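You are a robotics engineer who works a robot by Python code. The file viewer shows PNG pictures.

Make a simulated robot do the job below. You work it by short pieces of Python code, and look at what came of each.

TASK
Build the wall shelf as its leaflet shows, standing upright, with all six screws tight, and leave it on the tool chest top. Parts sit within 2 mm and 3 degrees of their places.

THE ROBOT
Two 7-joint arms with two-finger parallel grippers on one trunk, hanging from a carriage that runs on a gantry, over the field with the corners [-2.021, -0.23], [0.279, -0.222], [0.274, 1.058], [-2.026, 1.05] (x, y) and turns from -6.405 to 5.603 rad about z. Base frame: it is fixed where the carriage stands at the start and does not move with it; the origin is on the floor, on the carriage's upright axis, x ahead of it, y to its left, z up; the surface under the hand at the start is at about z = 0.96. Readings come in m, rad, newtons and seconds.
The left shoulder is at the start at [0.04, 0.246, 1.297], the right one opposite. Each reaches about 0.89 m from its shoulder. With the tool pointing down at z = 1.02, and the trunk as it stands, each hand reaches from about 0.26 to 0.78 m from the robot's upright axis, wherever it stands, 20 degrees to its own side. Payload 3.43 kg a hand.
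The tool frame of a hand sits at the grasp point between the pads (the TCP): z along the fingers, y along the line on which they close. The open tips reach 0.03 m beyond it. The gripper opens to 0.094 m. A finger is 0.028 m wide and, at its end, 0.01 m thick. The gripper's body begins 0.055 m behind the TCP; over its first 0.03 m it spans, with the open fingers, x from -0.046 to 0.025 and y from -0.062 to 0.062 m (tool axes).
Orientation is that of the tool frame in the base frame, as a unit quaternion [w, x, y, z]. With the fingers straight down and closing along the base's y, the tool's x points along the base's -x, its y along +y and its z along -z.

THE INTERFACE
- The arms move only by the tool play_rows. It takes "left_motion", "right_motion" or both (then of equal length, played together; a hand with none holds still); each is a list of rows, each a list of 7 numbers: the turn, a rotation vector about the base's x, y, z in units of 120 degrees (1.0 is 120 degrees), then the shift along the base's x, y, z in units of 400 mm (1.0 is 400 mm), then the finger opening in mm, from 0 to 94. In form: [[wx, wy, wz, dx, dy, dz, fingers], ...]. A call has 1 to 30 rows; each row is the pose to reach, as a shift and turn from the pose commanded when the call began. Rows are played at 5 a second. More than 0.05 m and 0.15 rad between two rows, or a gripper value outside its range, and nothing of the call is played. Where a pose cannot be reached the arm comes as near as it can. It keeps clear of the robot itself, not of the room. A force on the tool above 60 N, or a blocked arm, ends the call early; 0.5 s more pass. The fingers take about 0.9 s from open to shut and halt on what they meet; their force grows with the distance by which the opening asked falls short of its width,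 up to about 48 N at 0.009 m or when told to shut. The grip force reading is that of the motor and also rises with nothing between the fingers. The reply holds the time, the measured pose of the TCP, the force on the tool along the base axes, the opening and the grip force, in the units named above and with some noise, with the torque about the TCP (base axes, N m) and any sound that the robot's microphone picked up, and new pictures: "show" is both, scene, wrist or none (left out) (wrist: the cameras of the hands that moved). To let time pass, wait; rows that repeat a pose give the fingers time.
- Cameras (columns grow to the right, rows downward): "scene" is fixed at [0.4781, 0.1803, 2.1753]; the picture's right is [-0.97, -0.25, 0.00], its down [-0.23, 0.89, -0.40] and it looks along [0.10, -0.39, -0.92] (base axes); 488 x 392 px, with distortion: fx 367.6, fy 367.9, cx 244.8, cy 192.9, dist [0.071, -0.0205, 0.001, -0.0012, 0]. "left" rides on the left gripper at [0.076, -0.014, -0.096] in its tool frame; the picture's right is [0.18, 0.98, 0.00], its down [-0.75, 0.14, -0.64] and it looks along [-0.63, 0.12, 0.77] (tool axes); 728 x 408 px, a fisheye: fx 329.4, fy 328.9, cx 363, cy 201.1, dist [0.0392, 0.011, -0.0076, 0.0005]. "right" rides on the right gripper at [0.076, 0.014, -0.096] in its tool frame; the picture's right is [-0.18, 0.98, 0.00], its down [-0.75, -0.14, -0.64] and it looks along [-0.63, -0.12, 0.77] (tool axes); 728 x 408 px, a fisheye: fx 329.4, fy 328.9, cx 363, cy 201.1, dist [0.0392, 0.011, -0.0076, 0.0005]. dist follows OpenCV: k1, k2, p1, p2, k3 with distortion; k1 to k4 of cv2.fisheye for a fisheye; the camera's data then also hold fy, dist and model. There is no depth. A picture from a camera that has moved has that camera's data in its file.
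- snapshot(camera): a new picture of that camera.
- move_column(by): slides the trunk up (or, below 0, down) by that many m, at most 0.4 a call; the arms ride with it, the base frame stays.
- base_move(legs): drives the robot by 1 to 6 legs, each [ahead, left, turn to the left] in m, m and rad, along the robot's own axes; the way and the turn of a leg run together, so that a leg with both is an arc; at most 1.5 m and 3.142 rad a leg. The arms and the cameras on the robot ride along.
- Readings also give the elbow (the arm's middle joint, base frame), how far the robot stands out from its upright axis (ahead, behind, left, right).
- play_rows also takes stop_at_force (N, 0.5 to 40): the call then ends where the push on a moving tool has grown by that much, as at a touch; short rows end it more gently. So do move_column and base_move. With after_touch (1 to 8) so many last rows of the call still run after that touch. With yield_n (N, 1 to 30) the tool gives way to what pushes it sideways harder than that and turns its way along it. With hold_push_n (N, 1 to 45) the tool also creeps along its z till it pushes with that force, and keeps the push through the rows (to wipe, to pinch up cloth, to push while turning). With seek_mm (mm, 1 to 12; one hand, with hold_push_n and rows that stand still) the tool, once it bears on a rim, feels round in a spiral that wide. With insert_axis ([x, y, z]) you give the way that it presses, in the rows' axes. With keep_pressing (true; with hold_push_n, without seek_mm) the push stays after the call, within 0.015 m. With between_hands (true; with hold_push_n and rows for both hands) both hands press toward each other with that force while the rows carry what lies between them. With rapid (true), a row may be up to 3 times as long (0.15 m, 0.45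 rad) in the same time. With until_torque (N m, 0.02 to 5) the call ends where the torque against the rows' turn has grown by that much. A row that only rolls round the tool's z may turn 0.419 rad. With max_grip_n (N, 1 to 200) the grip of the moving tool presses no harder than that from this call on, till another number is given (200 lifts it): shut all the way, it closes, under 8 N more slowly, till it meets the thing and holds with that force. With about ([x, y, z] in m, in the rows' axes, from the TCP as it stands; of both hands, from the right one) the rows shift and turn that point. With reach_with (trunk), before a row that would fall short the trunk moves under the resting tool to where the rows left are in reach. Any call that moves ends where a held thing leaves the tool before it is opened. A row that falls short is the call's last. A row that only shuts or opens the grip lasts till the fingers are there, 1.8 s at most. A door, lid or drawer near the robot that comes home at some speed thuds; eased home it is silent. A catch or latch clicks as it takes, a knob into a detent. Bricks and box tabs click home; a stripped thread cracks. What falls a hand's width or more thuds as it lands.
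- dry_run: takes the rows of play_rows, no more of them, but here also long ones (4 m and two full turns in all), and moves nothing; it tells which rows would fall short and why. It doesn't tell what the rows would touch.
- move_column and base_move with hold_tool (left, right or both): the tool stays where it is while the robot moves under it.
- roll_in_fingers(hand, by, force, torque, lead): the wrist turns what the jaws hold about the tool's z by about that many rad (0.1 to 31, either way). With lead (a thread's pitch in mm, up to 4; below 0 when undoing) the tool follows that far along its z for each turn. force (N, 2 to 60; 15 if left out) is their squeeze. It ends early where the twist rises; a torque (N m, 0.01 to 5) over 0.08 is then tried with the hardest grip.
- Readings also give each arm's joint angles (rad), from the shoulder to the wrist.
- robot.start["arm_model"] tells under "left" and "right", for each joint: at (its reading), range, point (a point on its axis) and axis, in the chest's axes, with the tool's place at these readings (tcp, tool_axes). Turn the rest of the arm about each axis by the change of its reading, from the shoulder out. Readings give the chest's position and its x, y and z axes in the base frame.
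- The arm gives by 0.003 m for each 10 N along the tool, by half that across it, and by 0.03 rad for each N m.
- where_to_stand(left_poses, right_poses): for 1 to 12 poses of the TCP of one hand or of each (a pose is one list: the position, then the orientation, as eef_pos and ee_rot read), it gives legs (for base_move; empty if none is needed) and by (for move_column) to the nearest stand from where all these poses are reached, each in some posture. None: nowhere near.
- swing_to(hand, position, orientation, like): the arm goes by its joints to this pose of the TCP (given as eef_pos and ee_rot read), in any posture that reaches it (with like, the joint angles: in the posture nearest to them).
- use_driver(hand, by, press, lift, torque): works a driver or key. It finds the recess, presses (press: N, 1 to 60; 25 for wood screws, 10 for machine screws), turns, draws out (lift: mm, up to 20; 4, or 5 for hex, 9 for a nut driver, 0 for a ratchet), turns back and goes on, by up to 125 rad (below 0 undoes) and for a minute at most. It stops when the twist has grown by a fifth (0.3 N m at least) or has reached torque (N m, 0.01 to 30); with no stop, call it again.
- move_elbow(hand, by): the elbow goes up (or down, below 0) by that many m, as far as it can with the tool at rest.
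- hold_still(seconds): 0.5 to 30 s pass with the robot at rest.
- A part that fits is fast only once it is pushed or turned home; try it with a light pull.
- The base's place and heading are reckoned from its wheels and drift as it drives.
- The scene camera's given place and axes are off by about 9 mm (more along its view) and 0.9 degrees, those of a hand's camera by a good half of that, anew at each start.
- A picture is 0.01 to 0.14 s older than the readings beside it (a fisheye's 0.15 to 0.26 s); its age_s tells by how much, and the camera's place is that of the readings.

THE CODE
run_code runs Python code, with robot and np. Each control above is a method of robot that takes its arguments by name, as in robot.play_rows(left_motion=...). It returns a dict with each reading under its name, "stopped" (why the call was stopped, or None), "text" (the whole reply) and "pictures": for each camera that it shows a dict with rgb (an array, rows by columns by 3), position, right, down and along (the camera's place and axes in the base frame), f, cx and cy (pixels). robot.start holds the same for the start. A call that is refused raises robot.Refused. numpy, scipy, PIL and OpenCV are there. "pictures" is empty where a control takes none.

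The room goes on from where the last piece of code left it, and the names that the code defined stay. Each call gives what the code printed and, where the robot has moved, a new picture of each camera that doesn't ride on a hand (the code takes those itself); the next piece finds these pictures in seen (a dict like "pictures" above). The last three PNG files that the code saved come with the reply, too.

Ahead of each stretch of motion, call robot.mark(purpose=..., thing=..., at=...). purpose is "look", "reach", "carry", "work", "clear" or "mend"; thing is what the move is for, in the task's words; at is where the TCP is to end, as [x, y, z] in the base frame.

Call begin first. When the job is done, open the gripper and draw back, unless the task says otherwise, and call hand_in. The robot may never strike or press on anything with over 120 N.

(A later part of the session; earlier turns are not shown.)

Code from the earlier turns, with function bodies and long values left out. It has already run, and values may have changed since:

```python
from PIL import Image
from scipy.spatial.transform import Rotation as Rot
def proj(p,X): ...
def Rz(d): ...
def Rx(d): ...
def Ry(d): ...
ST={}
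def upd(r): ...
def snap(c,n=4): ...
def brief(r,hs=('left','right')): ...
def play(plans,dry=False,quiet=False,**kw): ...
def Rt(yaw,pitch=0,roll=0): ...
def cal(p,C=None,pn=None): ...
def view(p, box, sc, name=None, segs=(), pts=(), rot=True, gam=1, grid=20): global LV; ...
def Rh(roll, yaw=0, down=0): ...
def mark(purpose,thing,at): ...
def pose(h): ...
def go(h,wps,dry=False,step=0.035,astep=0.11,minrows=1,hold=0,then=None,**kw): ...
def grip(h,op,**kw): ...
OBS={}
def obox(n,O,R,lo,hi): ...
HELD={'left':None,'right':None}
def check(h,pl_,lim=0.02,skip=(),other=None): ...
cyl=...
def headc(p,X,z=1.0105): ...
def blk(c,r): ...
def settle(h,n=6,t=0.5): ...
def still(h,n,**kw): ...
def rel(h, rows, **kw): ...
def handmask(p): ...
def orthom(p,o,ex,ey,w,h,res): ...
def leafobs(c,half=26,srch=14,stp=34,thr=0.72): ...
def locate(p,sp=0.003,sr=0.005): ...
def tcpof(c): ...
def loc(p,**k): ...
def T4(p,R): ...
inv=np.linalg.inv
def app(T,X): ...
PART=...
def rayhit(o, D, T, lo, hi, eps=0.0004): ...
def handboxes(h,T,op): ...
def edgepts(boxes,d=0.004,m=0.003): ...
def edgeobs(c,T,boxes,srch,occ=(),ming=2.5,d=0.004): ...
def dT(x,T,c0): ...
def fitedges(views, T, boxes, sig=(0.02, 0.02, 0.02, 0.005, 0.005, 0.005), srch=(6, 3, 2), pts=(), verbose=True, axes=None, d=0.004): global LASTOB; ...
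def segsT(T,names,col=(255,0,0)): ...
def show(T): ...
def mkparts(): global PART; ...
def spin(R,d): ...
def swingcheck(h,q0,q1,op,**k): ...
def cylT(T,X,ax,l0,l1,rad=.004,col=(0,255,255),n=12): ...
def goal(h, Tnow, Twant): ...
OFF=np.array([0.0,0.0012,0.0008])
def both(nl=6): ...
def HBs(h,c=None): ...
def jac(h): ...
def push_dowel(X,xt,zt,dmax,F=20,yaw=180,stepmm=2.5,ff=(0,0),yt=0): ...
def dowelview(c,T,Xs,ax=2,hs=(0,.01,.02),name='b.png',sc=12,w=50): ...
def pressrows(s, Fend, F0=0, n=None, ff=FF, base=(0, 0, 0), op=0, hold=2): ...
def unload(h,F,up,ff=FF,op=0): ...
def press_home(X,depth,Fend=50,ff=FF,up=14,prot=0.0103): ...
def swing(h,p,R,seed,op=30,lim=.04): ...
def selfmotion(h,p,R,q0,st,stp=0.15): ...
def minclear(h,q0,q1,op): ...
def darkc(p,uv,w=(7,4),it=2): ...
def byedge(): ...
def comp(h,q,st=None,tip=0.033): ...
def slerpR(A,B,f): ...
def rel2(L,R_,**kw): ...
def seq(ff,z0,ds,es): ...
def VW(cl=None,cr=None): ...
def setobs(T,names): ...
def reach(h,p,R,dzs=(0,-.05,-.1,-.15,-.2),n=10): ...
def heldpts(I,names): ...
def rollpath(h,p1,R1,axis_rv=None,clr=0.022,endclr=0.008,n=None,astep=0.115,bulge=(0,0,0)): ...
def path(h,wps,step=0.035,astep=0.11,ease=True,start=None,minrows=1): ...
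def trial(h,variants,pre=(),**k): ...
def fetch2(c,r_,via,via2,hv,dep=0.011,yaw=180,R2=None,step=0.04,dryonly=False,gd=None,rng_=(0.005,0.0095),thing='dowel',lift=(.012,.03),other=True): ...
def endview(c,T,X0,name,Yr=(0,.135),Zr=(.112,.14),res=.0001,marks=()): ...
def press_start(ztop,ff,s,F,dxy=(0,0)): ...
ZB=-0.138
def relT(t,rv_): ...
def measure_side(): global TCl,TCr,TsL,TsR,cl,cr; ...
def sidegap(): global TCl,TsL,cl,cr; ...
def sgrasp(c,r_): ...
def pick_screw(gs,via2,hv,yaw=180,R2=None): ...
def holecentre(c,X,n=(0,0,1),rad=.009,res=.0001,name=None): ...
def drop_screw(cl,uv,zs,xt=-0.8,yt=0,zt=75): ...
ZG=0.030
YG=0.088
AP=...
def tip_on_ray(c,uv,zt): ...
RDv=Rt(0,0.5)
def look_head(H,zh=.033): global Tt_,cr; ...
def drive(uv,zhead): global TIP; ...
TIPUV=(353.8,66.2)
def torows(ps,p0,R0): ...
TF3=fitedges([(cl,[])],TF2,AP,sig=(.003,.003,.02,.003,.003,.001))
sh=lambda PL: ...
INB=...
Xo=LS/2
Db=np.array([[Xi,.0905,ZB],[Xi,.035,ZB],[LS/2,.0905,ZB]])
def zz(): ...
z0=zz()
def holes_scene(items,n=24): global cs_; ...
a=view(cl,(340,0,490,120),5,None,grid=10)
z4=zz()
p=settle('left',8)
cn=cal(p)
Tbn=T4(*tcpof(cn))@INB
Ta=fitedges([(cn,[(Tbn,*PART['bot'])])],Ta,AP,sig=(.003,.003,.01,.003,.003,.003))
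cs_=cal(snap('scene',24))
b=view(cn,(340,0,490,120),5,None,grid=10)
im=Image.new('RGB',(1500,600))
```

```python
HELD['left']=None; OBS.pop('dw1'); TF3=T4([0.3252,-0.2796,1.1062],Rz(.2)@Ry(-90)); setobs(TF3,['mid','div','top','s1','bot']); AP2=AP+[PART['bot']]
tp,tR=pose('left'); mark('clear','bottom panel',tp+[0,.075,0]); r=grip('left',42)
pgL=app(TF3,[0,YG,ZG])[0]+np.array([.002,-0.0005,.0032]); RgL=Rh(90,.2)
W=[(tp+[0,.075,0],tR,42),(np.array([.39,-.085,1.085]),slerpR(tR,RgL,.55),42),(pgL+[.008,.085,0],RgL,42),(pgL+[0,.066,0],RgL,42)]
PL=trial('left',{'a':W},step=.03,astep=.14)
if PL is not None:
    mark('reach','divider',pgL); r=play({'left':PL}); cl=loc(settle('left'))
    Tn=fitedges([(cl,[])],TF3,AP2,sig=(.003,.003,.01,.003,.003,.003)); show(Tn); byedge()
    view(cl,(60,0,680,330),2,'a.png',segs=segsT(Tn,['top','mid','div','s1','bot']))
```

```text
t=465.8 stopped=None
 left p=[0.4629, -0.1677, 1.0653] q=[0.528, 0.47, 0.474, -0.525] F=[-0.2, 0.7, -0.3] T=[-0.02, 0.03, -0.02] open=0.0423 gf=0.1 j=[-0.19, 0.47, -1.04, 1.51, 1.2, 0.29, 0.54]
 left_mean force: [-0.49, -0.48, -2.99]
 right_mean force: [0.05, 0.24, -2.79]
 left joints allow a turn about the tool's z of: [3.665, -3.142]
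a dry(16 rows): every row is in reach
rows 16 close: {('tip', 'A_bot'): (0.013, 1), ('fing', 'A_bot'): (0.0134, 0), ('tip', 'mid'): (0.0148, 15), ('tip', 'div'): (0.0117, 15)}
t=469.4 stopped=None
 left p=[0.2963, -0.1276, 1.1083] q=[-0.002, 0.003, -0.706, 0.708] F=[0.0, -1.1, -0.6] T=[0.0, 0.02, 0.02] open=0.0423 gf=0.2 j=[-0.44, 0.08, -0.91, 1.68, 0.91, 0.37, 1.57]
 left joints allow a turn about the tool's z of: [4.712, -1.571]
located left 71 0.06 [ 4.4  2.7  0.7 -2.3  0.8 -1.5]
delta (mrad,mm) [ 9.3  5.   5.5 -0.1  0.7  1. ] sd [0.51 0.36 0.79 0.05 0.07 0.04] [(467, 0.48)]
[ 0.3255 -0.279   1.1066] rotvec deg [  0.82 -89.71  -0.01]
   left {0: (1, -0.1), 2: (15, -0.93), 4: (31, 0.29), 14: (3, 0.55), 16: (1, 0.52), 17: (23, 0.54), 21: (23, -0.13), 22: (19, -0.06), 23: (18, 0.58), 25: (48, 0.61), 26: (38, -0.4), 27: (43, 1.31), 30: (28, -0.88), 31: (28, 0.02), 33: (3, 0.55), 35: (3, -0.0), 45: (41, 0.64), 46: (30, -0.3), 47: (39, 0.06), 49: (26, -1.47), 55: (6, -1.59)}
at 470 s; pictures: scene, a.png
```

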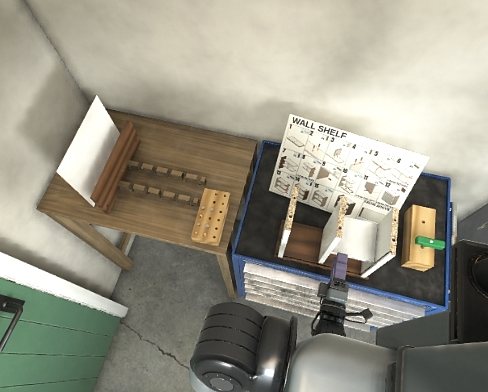

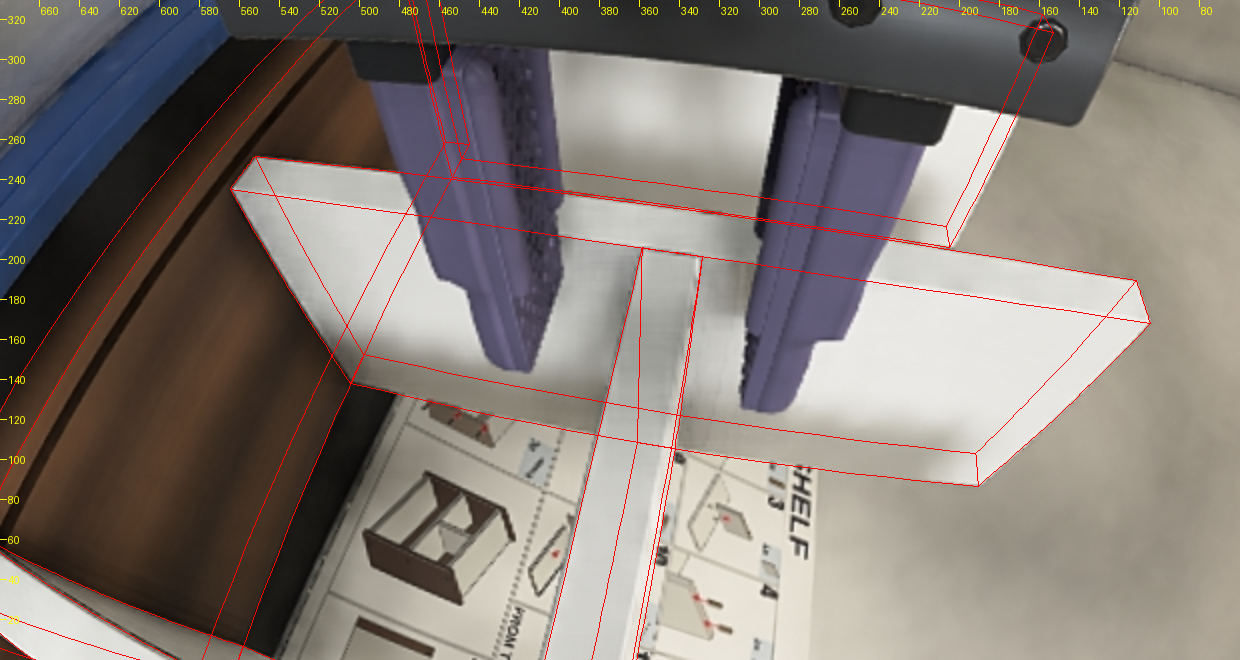

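```python
pgL=pose('left')[0]+app(Tn,[0,YG,ZG])[0]-tcpof(cl)[0]; pgL[2]=1.1092; print(pgL)
r=go('left',[(pgL,RgL,34)],step=.022,hold=1,then=0)
cl=loc(settle('left')); print(ST['left_mean force'],ST['left_ft_torque'])
Tn=fitedges([(cl,[])],Tn,AP,sig=(.003,.003,.01,.003,.003,.003)); show(Tn)
# in-hand pose: orientation from the flat stand, place from the fit
Tflat=T4(Tn[:3,3],Rz(.2)@Ry(-90)); INA=inv(T4(*tcpof(cl)))@Tflat; show(INA)
HELD['left']=heldpts(INA,['mid','div','top','s1','bot']); setobs(Tn,[])
TU2=T4([0.36,-0.279,0.958+.134],Ry(90)); M=TU2@inv(INA); pU2,RU2=M[:3,3]+[0,0,.0025],M[:3,:3]; print(pU2)
PL=rollpath('left',pU2,RU2,axis_rv=[0,-np.pi,0],astep=.115,endclr=.012)
p0,R0=pose('left'); PL=[(p0+[0,0,.006],R0,0),(p0+[0,0,.016],R0,0)]+[(np.r_[a[0][:2],max(a[0][2],p0[2]+.024) if i<10 else a[0][2]],a[1],a[2]) for i,a in enumerate(PL)]
print([round(a[0][2],3) for a in PL]); check('left',PL[2:],other=('right',pose('right'),46),lim=.03); d=play({'left':PL},dry=True); PLF=PL
if 'short' not in d['text'] and abs(ST['left_opening']-.019)<.001:
    mark('carry','shelf frame',pU2); r=play({'left':PL[:10]})
    cl=loc(settle('left')); print(ST['left_mean force'],ST['left_ft_torque'])
    Tn=fitedges([(cl,[])],T4(*tcpof(cl))@INA,AP,sig=(.01,.01,.01,.003,.003,.003)); show(inv(T4(*tcpof(cl)))@Tn)
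    cs_=cal(snap('scene',12)); view(cs_,(265,150,430,290),7,'b.png',rot=False,segs=segsT(Tn,['top','mid','bot']))
```

```text
[ 0.297  -0.1922  1.1092]
t=472.0 stopped=None
 left p=[0.2959, -0.1917, 1.11] q=[0.0, 0.0, -0.706, 0.708] F=[0.9, 0.9, 1.6] T=[-0.07, 0.03, -0.02] open=0.0187 gf=48.1 j=[-0.3, 0.05, -0.85, 1.62, 0.85, 0.28, 1.58]
 left_mean force: [-0.01, 0.16, 0.35]
 right_mean force: [-0.01, 0.04, -3.06]
 left joints allow a turn about the tool's z of: [4.887, -1.571]
located left 69 0.06 [ 2.2  0.9  1.3 -1.4  0.6 -2.4]
[0.11, 0.54, 1.54] [0.5, 0.02, -0.65]
delta (mrad,mm) [-2.1 -2.9 -2.8  0.1 -0.4 -0. ] sd [0.36 0.35 1.33 0.06 0.07 0.04] [(239, 0.46)]
[ 0.3254 -0.2793  1.1067] rotvec deg [  0.6  -89.88  -0.04]
[-0.0307  0.0002  0.0879] rotvec deg [-69.22  69.3  -69.2 ]
[ 0.3907 -0.1911  1.0942]
[np.float64(1.116), np.float64(1.126), np.float64(1.134), np.float64(1.143), np.float64(1.152), np.float64(1.16), np.float64(1.165), np.float64(1.168), np.float64(1.169), np.float64(1.168), np.float64(1.166), np.float64(1.165), np.float64(1.164), np.float64(1.163), np.float64(1.161), np.float64(1.16), np.float64(1.159), np.float64(1.158), np.float64(1.156), np.float64(1.155), np.float64(1.154), np.float64(1.153), np.float64(1.152), np.float64(1.15), np.float64(1.149), np.float64(1.148), np.float64(1.145), np.float64(1.14), np.float64(1.133), np.float64(1.124), np.float64(1.112), np.float64(1.106)]
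rows 30 close: {('held', 'mat'): (0.0145, 29), ('held', 'rimF'): (0.0216, 29)}
dry(32 rows): every row is in reach
t=476.0 stopped=None
 left p=[0.3215, -0.1916, 1.1679] q=[0.271, 0.274, 0.654, -0.651] F=[-0.4, 0.1, -15.3] T=[0.35, 0.62, -0.02] open=0.0188 gf=48.5 j=[-0.26, 0.2, -0.97, 1.86, 0.97, 0.09, 0.74]
 left joints allow a turn about the tool's z of: [3.84, -2.443]
located left 97 0.05 [ 2.5  1.2  4.7 -2.4 -0.3 -2.8]
[-0.13, -0.66, -15.64] [0.36, 0.7, 0.01]
delta (mrad,mm) [-3.6  6.6  8.8  0.7  0.1 -0.8] sd [0.61 0.26 0.64 0.04 0.05 0.04] [(256, 0.19)]
[-0.0313  0.0014  0.0879] rotvec deg [-68.83  69.12 -69.88]
at 477 s; pictures: scene, b.png
```

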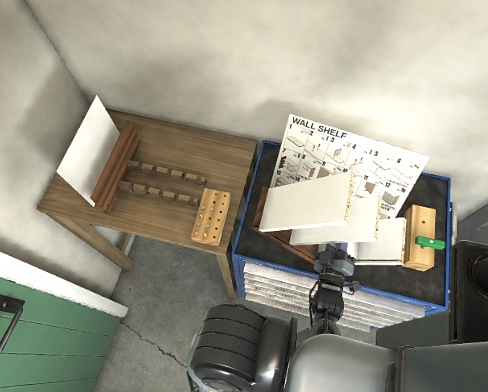

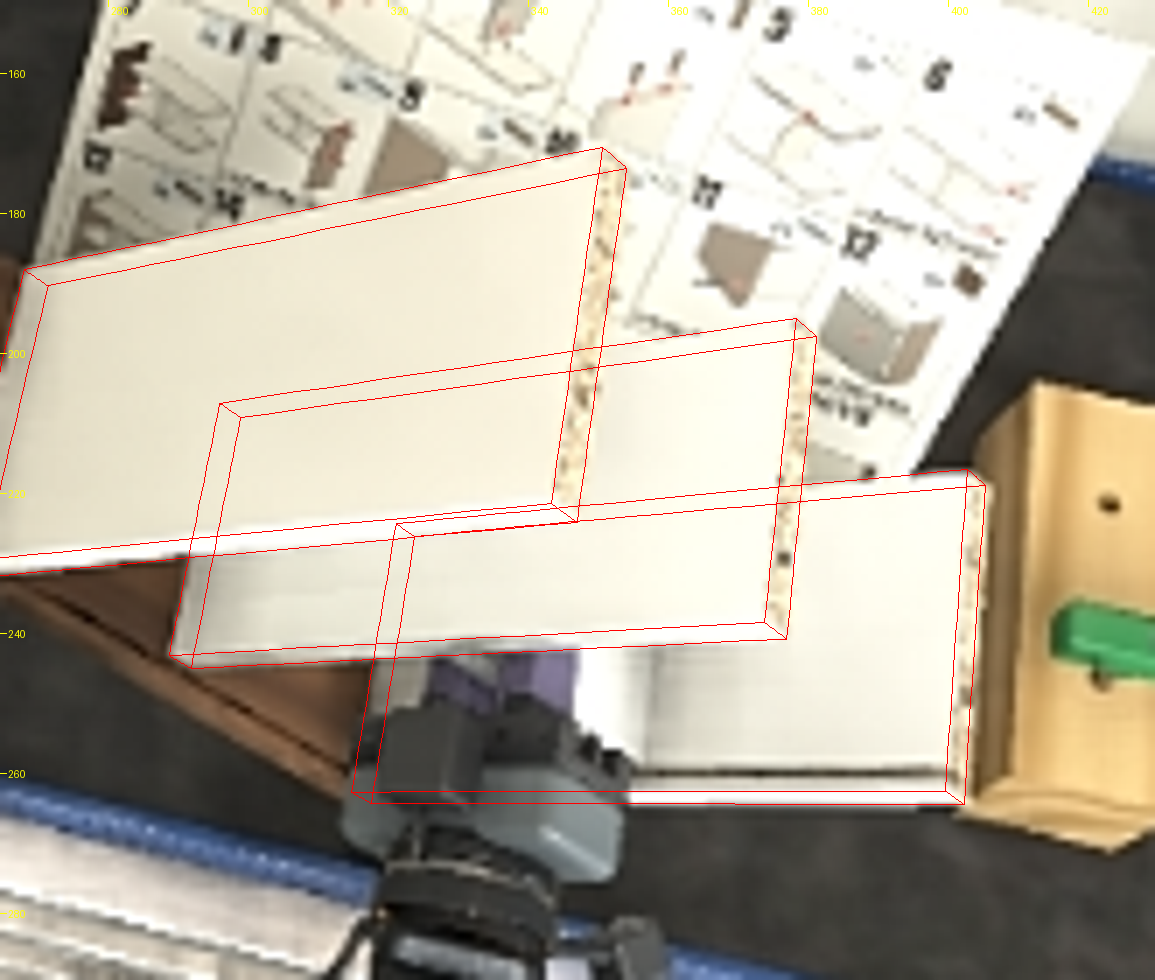

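```python
r=play({'left':PLF[10:]+[PLF[-1]]})
cl=loc(settle('left')); print(ST['left_mean force'],ST['left_ft_torque'])
Tn=fitedges([(cl,[])],T4(*tcpof(cl))@INA,AP,sig=(.02,.02,.02,.003,.003,.003)); show(inv(T4(*tcpof(cl)))@Tn); show(inv(TU2)@Tn)
cs_=cal(snap('scene',12)); view(cs_,(255,170,420,290),7,'b.png',rot=False,segs=segsT(Tn,['top','s1','bot']))
view(cl,(60,0,680,330),2,'a.png',segs=segsT(Tn,['top','mid','div','s1','bot']))
```

```text
t=481.4 stopped=None
 left p=[0.3898, -0.1918, 1.1079] q=[0.704, 0.71, 0.0, -0.003] F=[0.3, 0.5, -15.2] T=[0.35, -0.37, 0.01] open=0.0186 gf=48.0 j=[-0.08, 0.44, -1.18, 1.71, 1.19, 0.02, -1.25]
 left joints allow a turn about the tool's z of: [1.745, -4.712]
located left 46 0.05 [ 4.4 12.5 -2.3  0.8  1.3 -3.7]
[0.09, -0.15, -14.92] [0.25, -0.38, -0.03]
delta (mrad,mm) [ 1.9 -2.4 -7.3 -0.  -0.1 -0.4] sd [0.34 0.28 0.77 0.05 0.05 0.03] [(244, 0.23)]
[-0.0312 -0.0003  0.088 ] rotvec deg [-68.9   68.95 -69.21]
[-0.0112  0.0003  0.0009] rotvec deg [0.89 0.48 0.34]
at 482 s; pictures: scene, b.png, a.png
```

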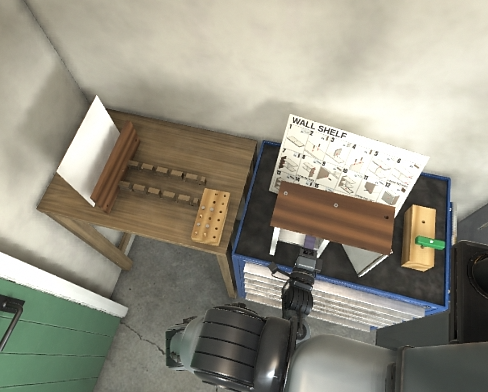

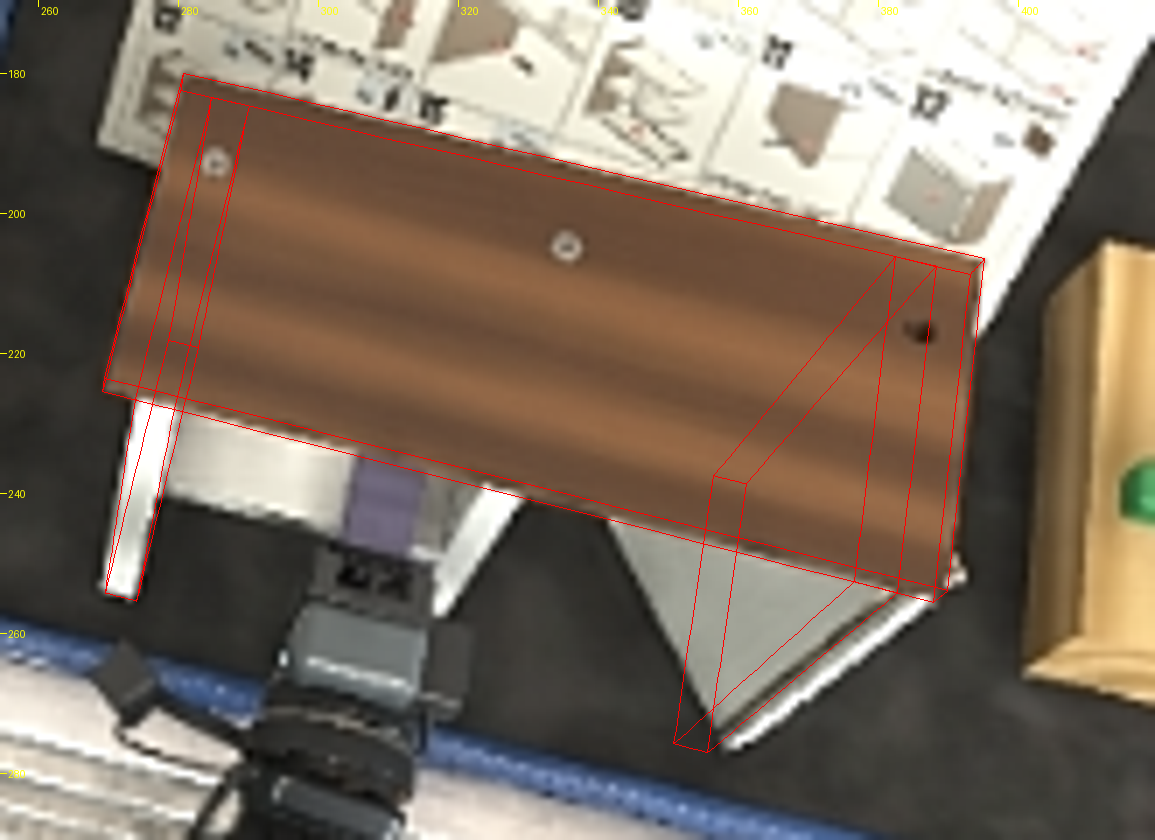

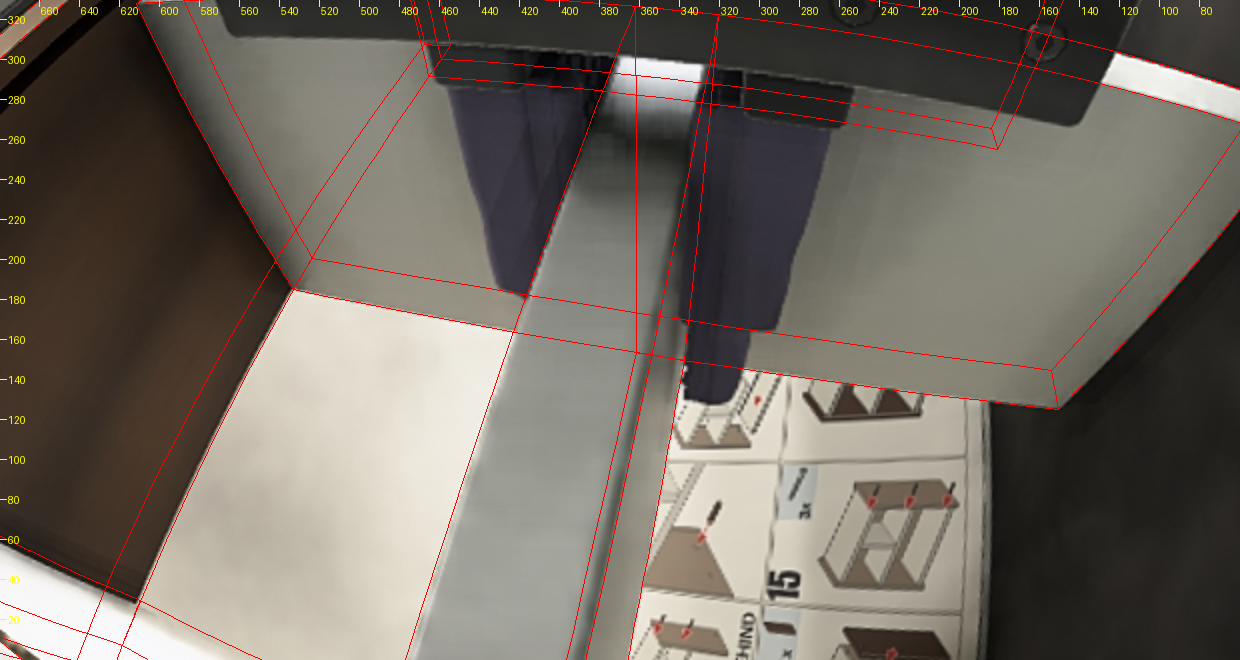

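```python
def Tswing(T,th,dx=0):
    c=np.array([0,.0905,ZB]); R=Rx(th); return T@T4(c-R@c+[dx,0,0],R)
cs_=cal(snap('scene',24)); crn=cal(snap('right',8))
best=[]
for th in (-30,-35,-40,-45):
    Tq=Tswing(Tn,th); o=edgeobs(cs_,Tq,[PART['bot']],3,[(Tn,*PART['s1'])]); e=((proj(cs_,app(Tq,o[:,:3]))-o[:,3:5])*o[:,5:7]).sum(1); best.append((th,len(o),round(float(np.mean(np.minimum(abs(e),2))),2)))
print(best)
th=min(best,key=lambda a:a[2])[0]
Tq=fitedges([(cs_,[(Tn,*PART['s1'])])],Tswing(Tn,th),[PART['bot']],sig=(.003,.003,.1,.003,.003,.003),srch=(3,2)); show(inv(Tn)@Tq); print((app(inv(Tn)@Tq,Db)-Db)*1000); byedge()
view(cs_,(325,225,405,285),13,'b.png',rot=False,segs=segsT(Tq,['bot']))
view(crn,(380,80,560,260),5,'a.png',segs=segsT(Tq,['bot'])+segsT(Tn,['s1'],(0,255,0)))
```

```text
[(-30, 45, 1.04), (-35, 48, 0.6), (-40, 56, 0.48), (-45, 59, 0.87)]
delta (mrad,mm) [ -1.   -6.  -49.4  -0.5  -0.4   0.4] sd [2.66 4.03 9.37 0.79 1.02 2.79] [(57, 0.16)]
[-0.0014  0.1021  0.0271] rotvec deg [-37.17  -0.33  -0.15]
[[-0.3358  0.4414 -0.405 ]
 [-0.5755 11.7186 33.1292]
 [-0.3411  0.2581  1.2686]]
   scene {2: (13, -0.24), 3: (8, 1.27), 4: (2, 0.19), 7: (29, 0.01), 9: (2, 0.35), 11: (3, -0.15)}
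at 482 s; pictures: b.png, a.png
```

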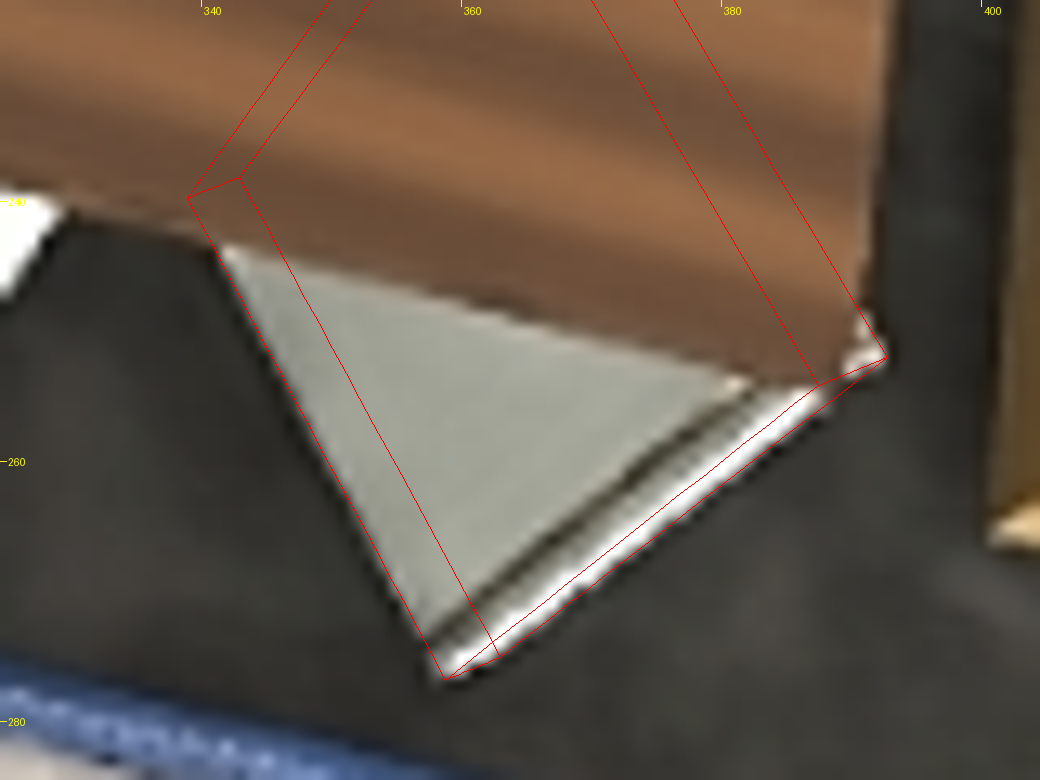

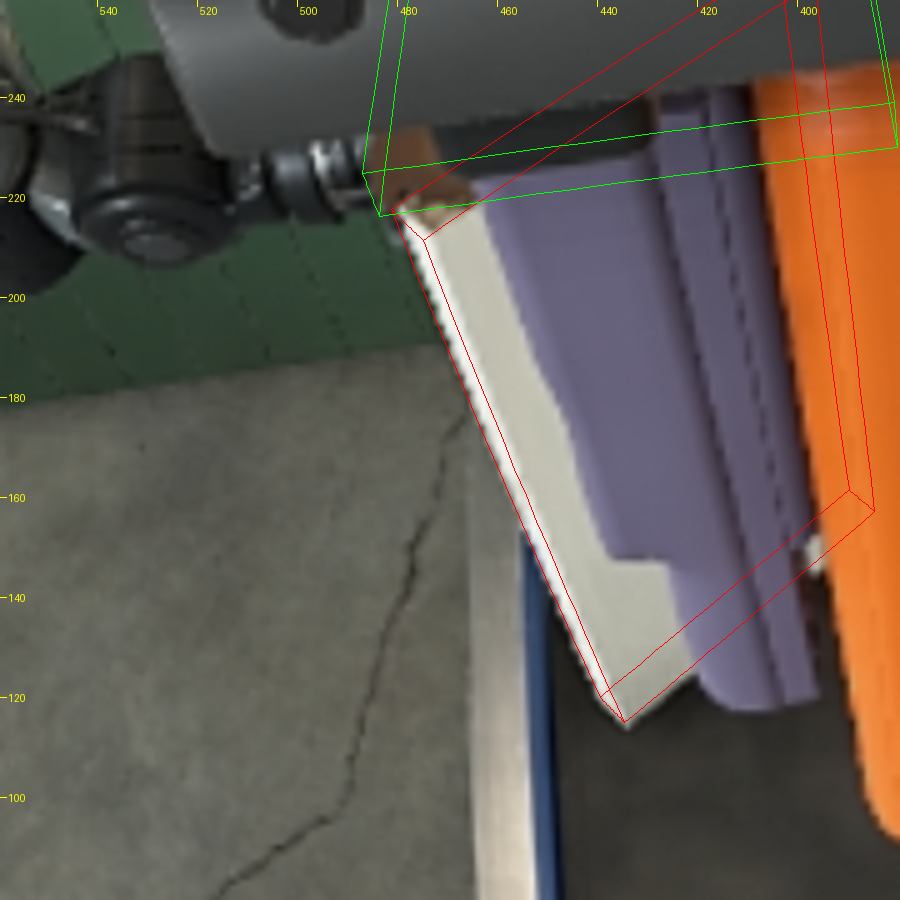

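```python
r=rel('left',[(0,.1*d,-d,0) for d in (3,6,9,11.5,14,16,16,16)])
cl=loc(settle('left')); print(ST['left_mean force'],ST['left_ft_torque'])
```

```text
t=483.8 stopped=None
 left p=[0.3906, -0.1929, 1.0947] q=[0.709, 0.706, -0.002, -0.003] F=[-0.9, 0.3, 0.8] T=[0.51, -0.29, 0.0] open=0.0186 gf=47.9 j=[-0.07, 0.42, -1.2, 1.65, 1.21, 0.05, -1.22]
 left_mean force: [-0.07, 0.5, -2.12]
 right_mean force: [0.32, -0.24, -3.06]
 left joints allow a turn about the tool's z of: [1.745, -4.712]
located left 41 0.04 [ 0.7  2.5 -4.5  1.1  0.6 -1. ]
[0.07, 0.84, 0.67] [0.05, -0.18, -0.19]
at 484 s; pictures: scene
```

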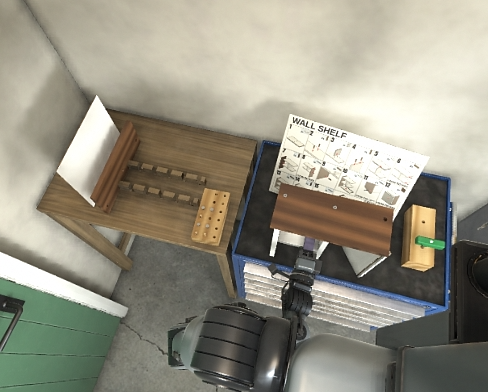

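```python
Tn=fitedges([(cl,[])],T4(*tcpof(cl))@INA,AP,sig=(.02,.02,.02,.003,.003,.003)); show(Tn); show(inv(TU2)@Tn)
cs_=cal(snap('scene',16)); Tsn=fitedges([(cs_,HBs('left'))],T4(Tn[:3,3],Ry(90)),[PART['s1']],sig=(.0005,.0005,.02,.003,.003,.0005),srch=(3,2)); show(inv(TU2)@Tsn)
TU3=T4(Tn[:3,3],Rz(-.4)@Ry(90)); HELD['left']=None; setobs(TU3,['mid','div','top','s1']); Tq=Tswing(TU3,-37); obox('A_bot',Tq[:3,3],Tq[:3,:3],*PART['bot'])
tp,tR=pose('left'); pgb=app(TU3,[0,.096,ZB])[0]+OFF; pgb[2]=1.165; Rb_=Rh(0,-.4); print(pgb)
W=[(tp+[0,.088,0],tR,42),(np.array([.31,-.085,1.13]),slerpR(tR,Rb_,.55),65),(pgb+[.005,.092,0],Rb_,88),(pgb+[0,.078,0],Rb_,88)]
PL=path('left',W,start=(tp,tR,42),step=.03,astep=.14); check('left',PL[2:]+path('left',[(pgb,Rb_,88)],start=PL[-1]),lim=.015)
d=play({'left':PL+path('left',[(pgb,Rb_,88)],start=PL[-1])},dry=True)
if 'short' not in d['text']:
    mark('mend','bottom panel',pgb); r=grip('left',42); r=play({'left':PL}); cl=loc(settle('left',8))
    view(cl,(60,0,680,330),2,'a.png',segs=segsT(TU3,['top','mid','div','s1'])+segsT(Tq,['bot'],(0,255,0)))
```

```text
delta (mrad,mm) [ 2.  -3.5 -7.5 -0.1 -0.1 -0.3] sd [0.35 0.28 0.79 0.05 0.05 0.04] [(244, 0.25)]
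[ 0.3606 -0.2777  1.0921] rotvec deg [ 0.75 90.04 -0.68]
[-0.0001  0.0013  0.0006] rotvec deg [0.91 0.04 0.04]
delta (mrad,mm) [ -0.1  -0.  -12.5   1.7  -0.4   0.1] sd [0.53 0.5  1.65 0.18 0.24 0.44] [(294, 0.33)]
[-0.0002  0.0008  0.0015] rotvec deg [ 0.71 -0.   -0.01]
[ 0.2233 -0.1795  1.165 ]
rows 18 close: {('tip', 'A_bot'): (0.0136, 17), ('fing', 'A_bot'): (0.0141, 17)}
dry(20 rows): every row is in reach
t=485.9 stopped=None
 left p=[0.3908, -0.1924, 1.0945] q=[0.707, 0.707, -0.001, -0.003] F=[0.0, 0.4, 0.5] T=[0.01, 0.05, -0.04] open=0.0422 gf=0.0 j=[-0.07, 0.42, -1.2, 1.65, 1.21, 0.05, -1.22]
 left_mean force: [-0.11, -0.18, -1.28]
 right_mean force: [-0.12, 0.01, -3.31]
 left joints allow a turn about the tool's z of: [1.745, -4.712]
t=489.6 stopped=None
 left p=[0.221, -0.1015, 1.1637] q=[-0.498, -0.502, -0.496, 0.504] F=[-0.1, 0.4, 0.3] T=[0.01, 0.0, -0.02] open=0.088 gf=0.1 j=[-0.41, -0.01, -1.11, 1.71, 1.04, 0.35, -0.15]
 left joints allow a turn about the tool's z of: [2.967, -1.745]
located left 52 0.05 [-0.5  2.1  2.4 -1.8 -0.2 -3.5]
at 490 s; pictures: scene, a.png
```

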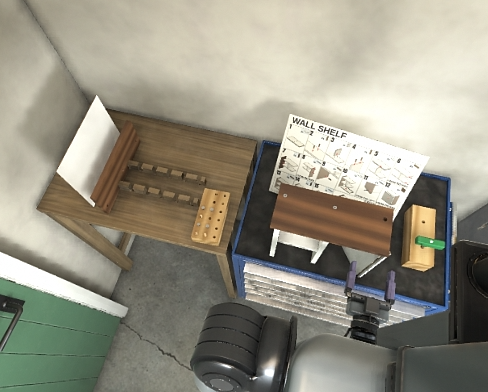

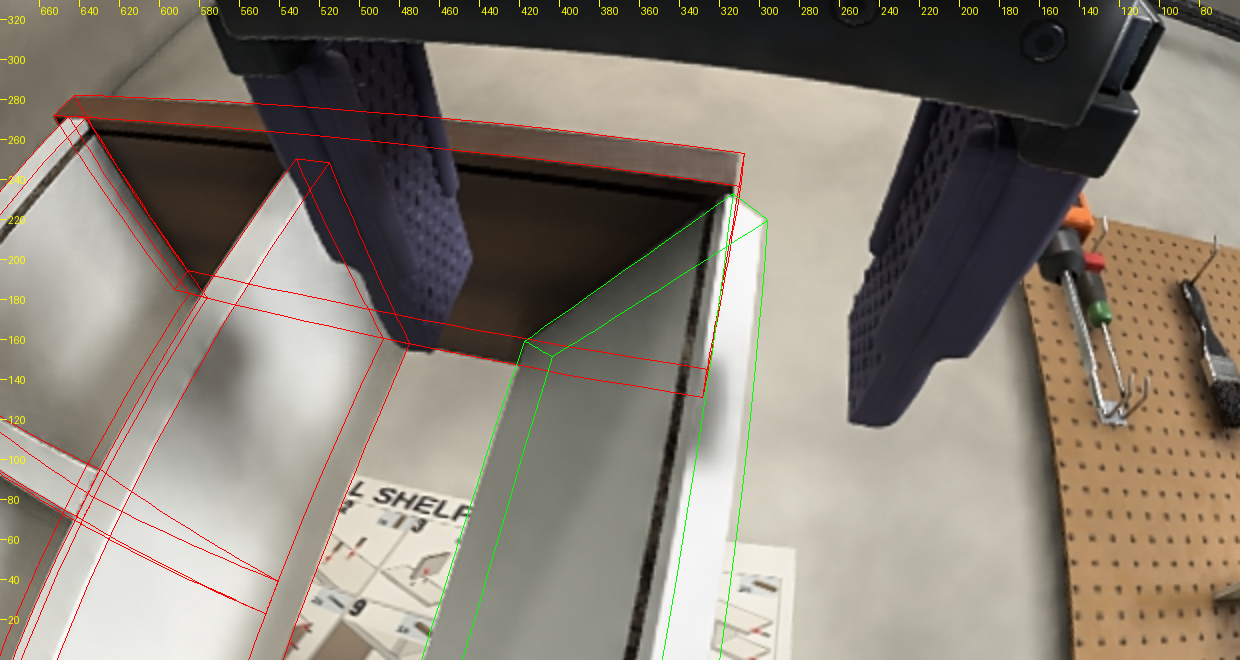

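```python
TU3=fitedges([(cl,[(Tq,*PART['bot'])])],TU3,AP,sig=(.005,.005,.02,.003,.003,.003)); show(TU3); byedge()
Tt_=T4(*tcpof(cl)); print('frame yaw seen from hand',np.degrees(np.arctan2(*((inv(Tt_)@TU3)[:3,2][[2,1]]))), 'world',np.degrees(np.arctan2(TU3[1,2],TU3[0,2])))
Mh=TU3@T4([-.073,.096,ZB],Ry(90).T@Rh(0)); gp_,gR_=goal('left',Tt_,Mh); print(gp_,np.round(np.degrees(Rot.from_matrix(gR_@Rh(0).T).as_rotvec()),2))
yw=np.degrees(Rot.from_matrix(gR_@Rh(0).T).as_rotvec())[2]; gR_=Rh(0,yw)
PL=path('left',[(gp_,gR_,88)],step=.025); PL+=[(gp_,gR_,o) for o in (88,74,62,52,42,34,27,21)]
r=play({'left':PL}); r=grip('left',0)
cl=loc(settle('left',8)); print(ST['left_mean force'],ST['left_ft_torque'])
view(cl,(60,0,680,330),2,'a.png',segs=segsT(TU3,['top','mid','div','s1','bot']))
cs_=cal(snap('scene',16)); view(cs_,(255,170,420,290),7,'b.png',rot=False,segs=segsT(TU3,['top','s1','bot']))
```

```text
delta (mrad,mm) [-1.3  2.5 -1.2  0.9 -0.6 -0.3] sd [0.87 0.55 0.52 0.09 0.1  0.07] [(381, 0.19)]
[ 0.3614 -0.2783  1.0918] rotvec deg [ 0.31 90.14 -0.43]
   left {2: (26, 0.01), 3: (24, 0.11), 4: (30, -0.09), 9: (3, 0.06), 14: (3, -0.78), 19: (22, 0.07), 21: (28, 0.11), 23: (21, 0.68), 24: (35, -0.1), 26: (36, 0.19), 27: (40, 0.26), 38: (3, -0.73), 39: (3, 0.25), 40: (4, 0.46), 41: (1, 0.76), 43: (1, -0.59), 45: (41, -0.1), 46: (8, -0.43), 47: (52, -0.12)}
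frame yaw seen from hand -0.04588617029601168 world -0.46605077608074796
[ 0.2259 -0.181   1.1686] [-0.05  0.02 -0.6 ]
t=494.4 stopped=None
 left p=[0.2251, -0.1828, 1.1709] q=[0.497, 0.503, 0.499, -0.501] F=[2.3, -0.1, 0.7] T=[0.02, 0.01, 0.13] open=0.021 gf=3.2 j=[-0.26, -0.05, -1.02, 1.68, 0.97, 0.2, -0.15]
 left_mean force: [0.17, 0.56, 0.16]
 right_mean force: [0.13, 0.09, -3.25]
 left joints allow a turn about the tool's z of: [2.967, -1.047]
t=495.7 stopped=None
 left p=[0.2255, -0.1829, 1.1709] q=[0.496, 0.504, 0.497, -0.503] F=[2.8, 0.8, 0.3] T=[-0.01, 0.02, 0.07] open=0.0192 gf=47.8 j=[-0.26, -0.04, -1.02, 1.69, 0.96, 0.19, -0.15]
 left_mean force: [1.88, -0.01, 0.57]
 right_mean force: [0.14, 0.03, -3.38]
 left joints allow a turn about the tool's z of: [2.967, -1.047]
located left 94 0.06 [ 0.8  1.8  3.5 -0.6 -0.8 -3.5]
[1.4, 0.44, 0.16] [-0.04, 0.04, 0.08]
at 496 s; pictures: scene, a.png, b.png
```

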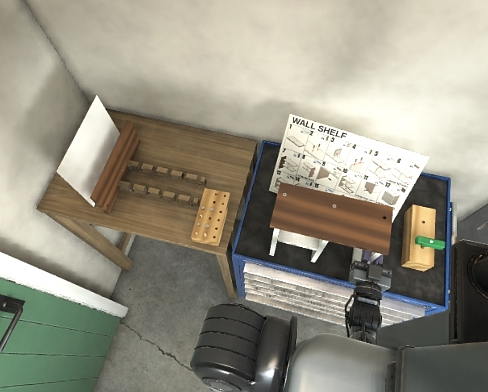

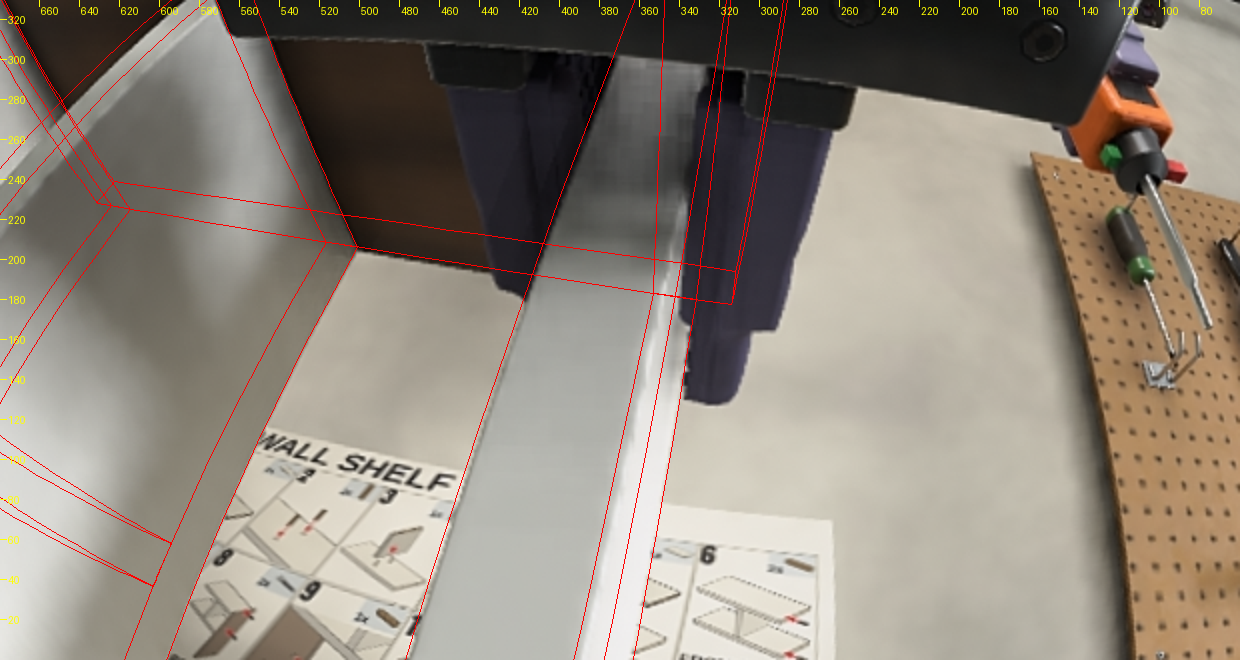

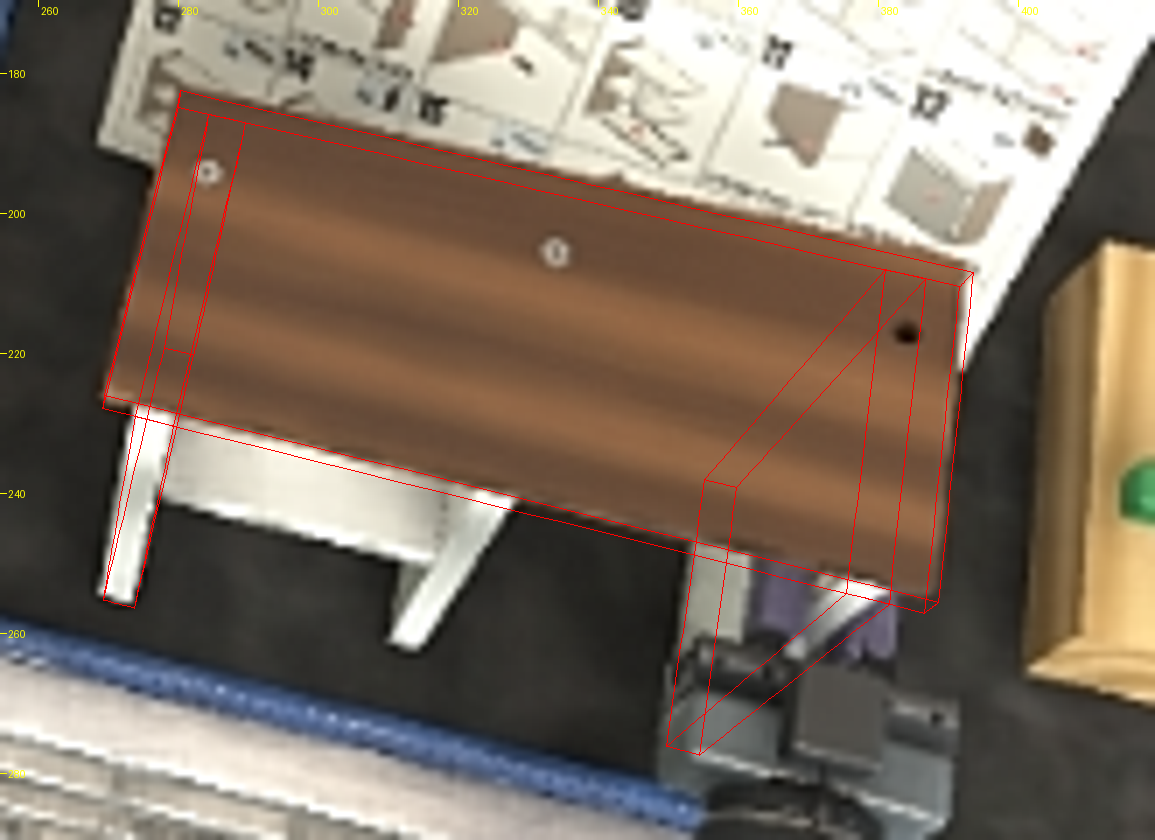

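```python
Tt_=T4(*tcpof(cl))
TU4=fitedges([(cl,[(TU3,*PART['bot'])])],TU3,AP,sig=(.005,.005,.02,.003,.003,.003)); show(TU4); byedge(); show(inv(TU3)@TU4)
Rel=inv(TU4)@Tt_; print('tool z in frame',np.round(Rel[:3,2],4),'tool y',np.round(Rel[:3,1],4),'tcp',np.round(Rel[:3,3]*1000,1))
Tb5=fitedges([(cl,[])],TU4,[PART['bot']],sig=(.004,.004,.03,.001,.001,.001),srch=(3,2)); byedge(); print((app(inv(TU4)@Tb5,Db)-Db)*1000)
Tsn=fitedges([(cs_,HBs('left'))],TU3,[PART['s1']],sig=(.0005,.0005,.02,.003,.003,.0005),srch=(3,2)); show(inv(TU3)@Tsn)
crn=cal(snap('right',6)); Ttr=T4(*tcpof(crn))
view(cl,(55,145,135,245),9,'a.png',pts=[app(Ttr,tip_on_ray(crn,TIPUV,z_))[0] for z_ in (.161,.171,.181)],grid=10)
```

```text
delta (mrad,mm) [ 4.1  3.8 12.4  1.2 -3.4  1.2] sd [1.78 1.73 0.79 0.19 0.16 0.18] [(209, 0.19)]
[ 0.3634 -0.2816  1.0928] rotvec deg [-0.07 90.36  0.32]
   left {2: (2, -0.56), 4: (17, 0.26), 9: (3, 0.29), 24: (39, -0.1), 26: (26, 0.23), 27: (27, -0.19), 28: (22, -0.38), 45: (30, -0.05), 46: (12, 0.07), 47: (31, 0.06)}
[-0.0009 -0.0033  0.002 ] rotvec deg [-0.71  0.22  0.23]
tool z in frame [ 0.0011 -0.9999 -0.0138] tool y [-0.007  -0.0138  0.9999] tcp [ -72.2  100.8 -137.9]
delta (mrad,mm) [  0.4  -7.9 -10.2  -0.6   1.6  -0. ] sd [3.95 3.09 1.59 0.18 0.64 1.  ] [(26, 0.08)]
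   left {0: (18, -0.02), 2: (2, 0.21), 3: (6, 0.03)}
[[ 0.0093  1.5987 -1.3497]
 [ 0.0348  1.6015 -1.9127]
 [ 0.0009  1.7007  0.7701]]
delta (mrad,mm) [-0.1 -0.   6.3  1.5 -3.6 -0. ] sd [0.53 0.5  1.61 0.18 0.24 0.44] [(294, 0.29)]
[ 0.     -0.0036  0.002 ] rotvec deg [-0.36 -0.   -0.01]
at 496 s; pictures: a.png
```

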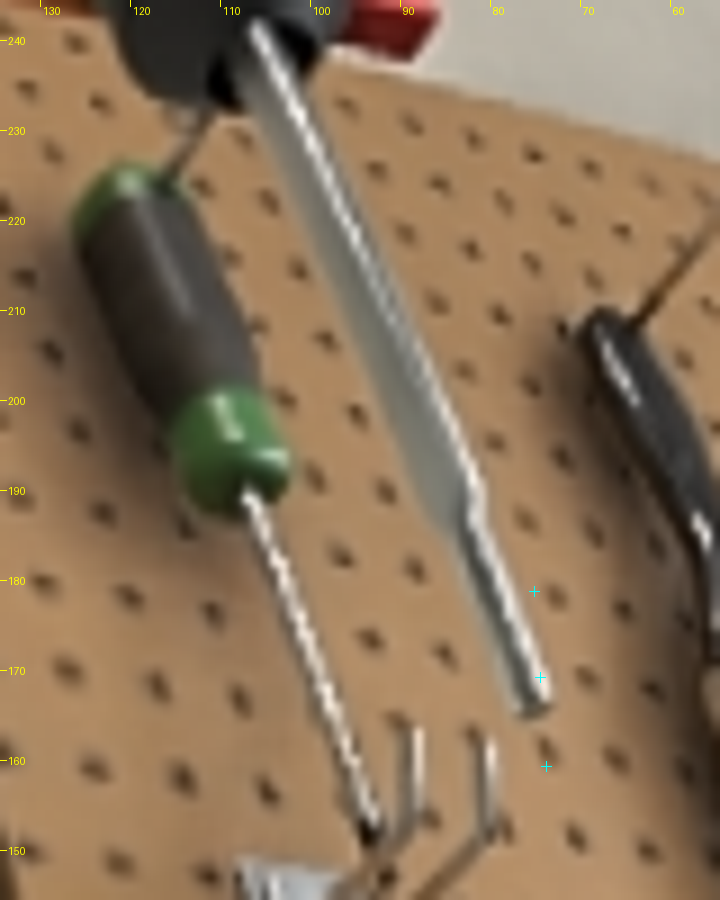

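```python
row=[0,0,0.6/120,(0.4-0.1)/400,0,0,0.]
r=upd(robot.play_rows(left_motion=[row]*3)); brief(r,['left'])
cl=loc(settle('left',8)); Tt_=T4(*tcpof(cl)); print(ST['left_mean force'],ST['left_ft_torque'])
TU4=fitedges([(cl,[(TU4,*PART['bot'])])],TU4,AP,sig=(.005,.005,.02,.003,.003,.003)); show(TU4)
Rel=inv(TU4)@Tt_; print('tool z in frame',np.round(Rel[:3,2],4),'tool y',np.round(Rel[:3,1],4),'tcp',np.round(Rel[:3,3]*1000,1))
cs_=cal(snap('scene',16)); Tsn=fitedges([(cs_,HBs('left'))],T4(TU4[:3,3],Ry(90)),[PART['s1']],sig=(.0005,.0005,.02,.003,.003,.0005),srch=(3,2)); print('scene yaw',np.degrees(np.arctan2(Tsn[1,2],Tsn[0,2])),'hand yaw',np.degrees(Rot.from_matrix(pose('left')[1]@Rh(0).T).as_rotvec())[2],np.degrees(Rot.from_matrix(Tt_[:3,:3]@Rh(0).T).as_rotvec())[2])
```

```text
t=496.9 stopped=None
 left p=[0.2253, -0.1829, 1.1709] q=[0.498, 0.503, 0.499, -0.5] F=[1.4, 0.8, 1.4] T=[-0.03, 0.03, -0.09] open=0.0192 gf=48.0 j=[-0.26, -0.05, -1.02, 1.68, 0.97, 0.2, -0.15]
 left_mean force: [1.11, -0.44, 0.55]
 right_mean force: [-0.03, 0.02, -3.08]
 left joints allow a turn about the tool's z of: [2.967, -1.047]
located left 90 0.05 [-1.1  2.6  3.5 -1.8 -1.2 -4.4]
[-0.07, -0.59, 0.53] [0.02, -0.02, -0.12]
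delta (mrad,mm) [ 0.1  0.5  0.7 -0.2  0.  -0. ] sd [1.65 1.63 0.77 0.18 0.15 0.17] [(211, 0.19)]
[ 0.3632 -0.2816  1.0927] rotvec deg [-0.09 90.39  0.35]
tool z in frame [ 0.0004 -1.     -0.0087] tool y [-0.0072 -0.0087  0.9999] tcp [ -72.1  100.8 -138. ]
delta (mrad,mm) [-0.2 -0.  -0.8  0.6  0.3 -0.2] sd [0.53 0.5  1.66 0.18 0.25 0.46] [(295, 0.32)]
scene yaw -0.045532997254007196 hand yaw -0.4168893995310875 -0.21389922925442242
at 497 s; pictures: scene
```

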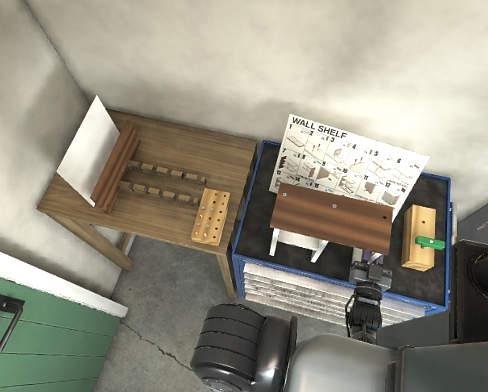

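```python
r=upd(robot.play_rows(left_motion=[[0,0,0.35/120,0,0,0,0.]]*2))
tp,tR=pose('left'); mark('clear','bottom panel',tp+[0,.08,0]); r=grip('left',40)
TU4=T4(TU4[:3,3]+[0,0,-.001],Rz(.1)@Ry(90)); setobs(TU4,['mid','div','top','s1','bot'])
gs=sgrasp(1,3)+[0,.0008,0]; DZ=np.array([0,0,.05])
W=[(tp+[0,.088,0],tR,40),(np.array([.40,-.08,1.16]),Rh(0,-25,5),30),(np.array([.58,-.11,1.15]),Rh(0,-70,30),20),(np.array([.69,-.215,1.10]),Rt(180,12),20),(gs+[0,0,.036],Rt(180),20)]
PL=trial('left',{'a':W},step=.04,astep=.13)
if PL is not None:
    mark('reach','screw',gs); r=play({'left':PL})
    cl=cal(settle('left')); Xh,dia=headc(cl,blk(1,3),z=1.0115); print(Xh,dia)
    view(cl,(270,20,470,190),4,'a.png',segs=cyl(Xh,1.0115,1.0115,rad=.005)[:12])
    reach('left',[.224,-.247,1.33],Rt(180),dzs=(0,.05)); reach('right',[.228,-.247,1.46],RDv,dzs=(0,.05))
```

```text
t=499.1 stopped=None
 left p=[0.2253, -0.1826, 1.1707] q=[0.499, 0.501, 0.5, -0.499] F=[0.6, -0.9, -0.1] T=[-0.03, -0.01, 0.02] open=0.0403 gf=0.1 j=[-0.26, -0.05, -1.02, 1.68, 0.97, 0.2, -0.15]
 left_mean force: [-0.17, 0.0, 0.12]
 right_mean force: [-0.26, 0.06, -3.2]
 left joints allow a turn about the tool's z of: [2.967, -0.873]
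a dry(23 rows): every row is in reach
rows 23 close: {('tip', 'A_bot'): (0.011, 0), ('fing', 'A_bot'): (0.011, 0), ('tip', 'top'): (0.0156, 10)}
t=504.2 stopped=None
 left p=[0.7149, -0.2385, 1.0743] q=[0.004, 1.0, 0.0, 0.001] F=[0.1, -0.2, 0.6] T=[0.0, -0.03, 0.0] open=0.0201 gf=0.0 j=[0.71, 1.05, -0.97, 1.45, -1.33, -0.36, 0.22]
 left joints allow a turn about the tool's z of: [3.316, -2.793]
[ 0.7172 -0.2388  1.0115] 0.009691259722935367
   (0, (np.float64(0.38), [2.07, -0.02, -2.02, 1.63, -1.08, 0.47, 1.65]))
   (0.05, (np.float64(0.37), [1.96, -0.03, -2.05, 1.61, -1.06, 0.37, 1.64]))
   (0, (np.float64(0.39), [2.41, 0.22, -2.08, 1.8, -1.08, 0.73, 1.56]))
   (0.05, (np.float64(0.4), [2.3, 0.23, -2.08, 1.83, -1.07, 0.6, 1.59]))
at 505 s; pictures: scene, a.png
```

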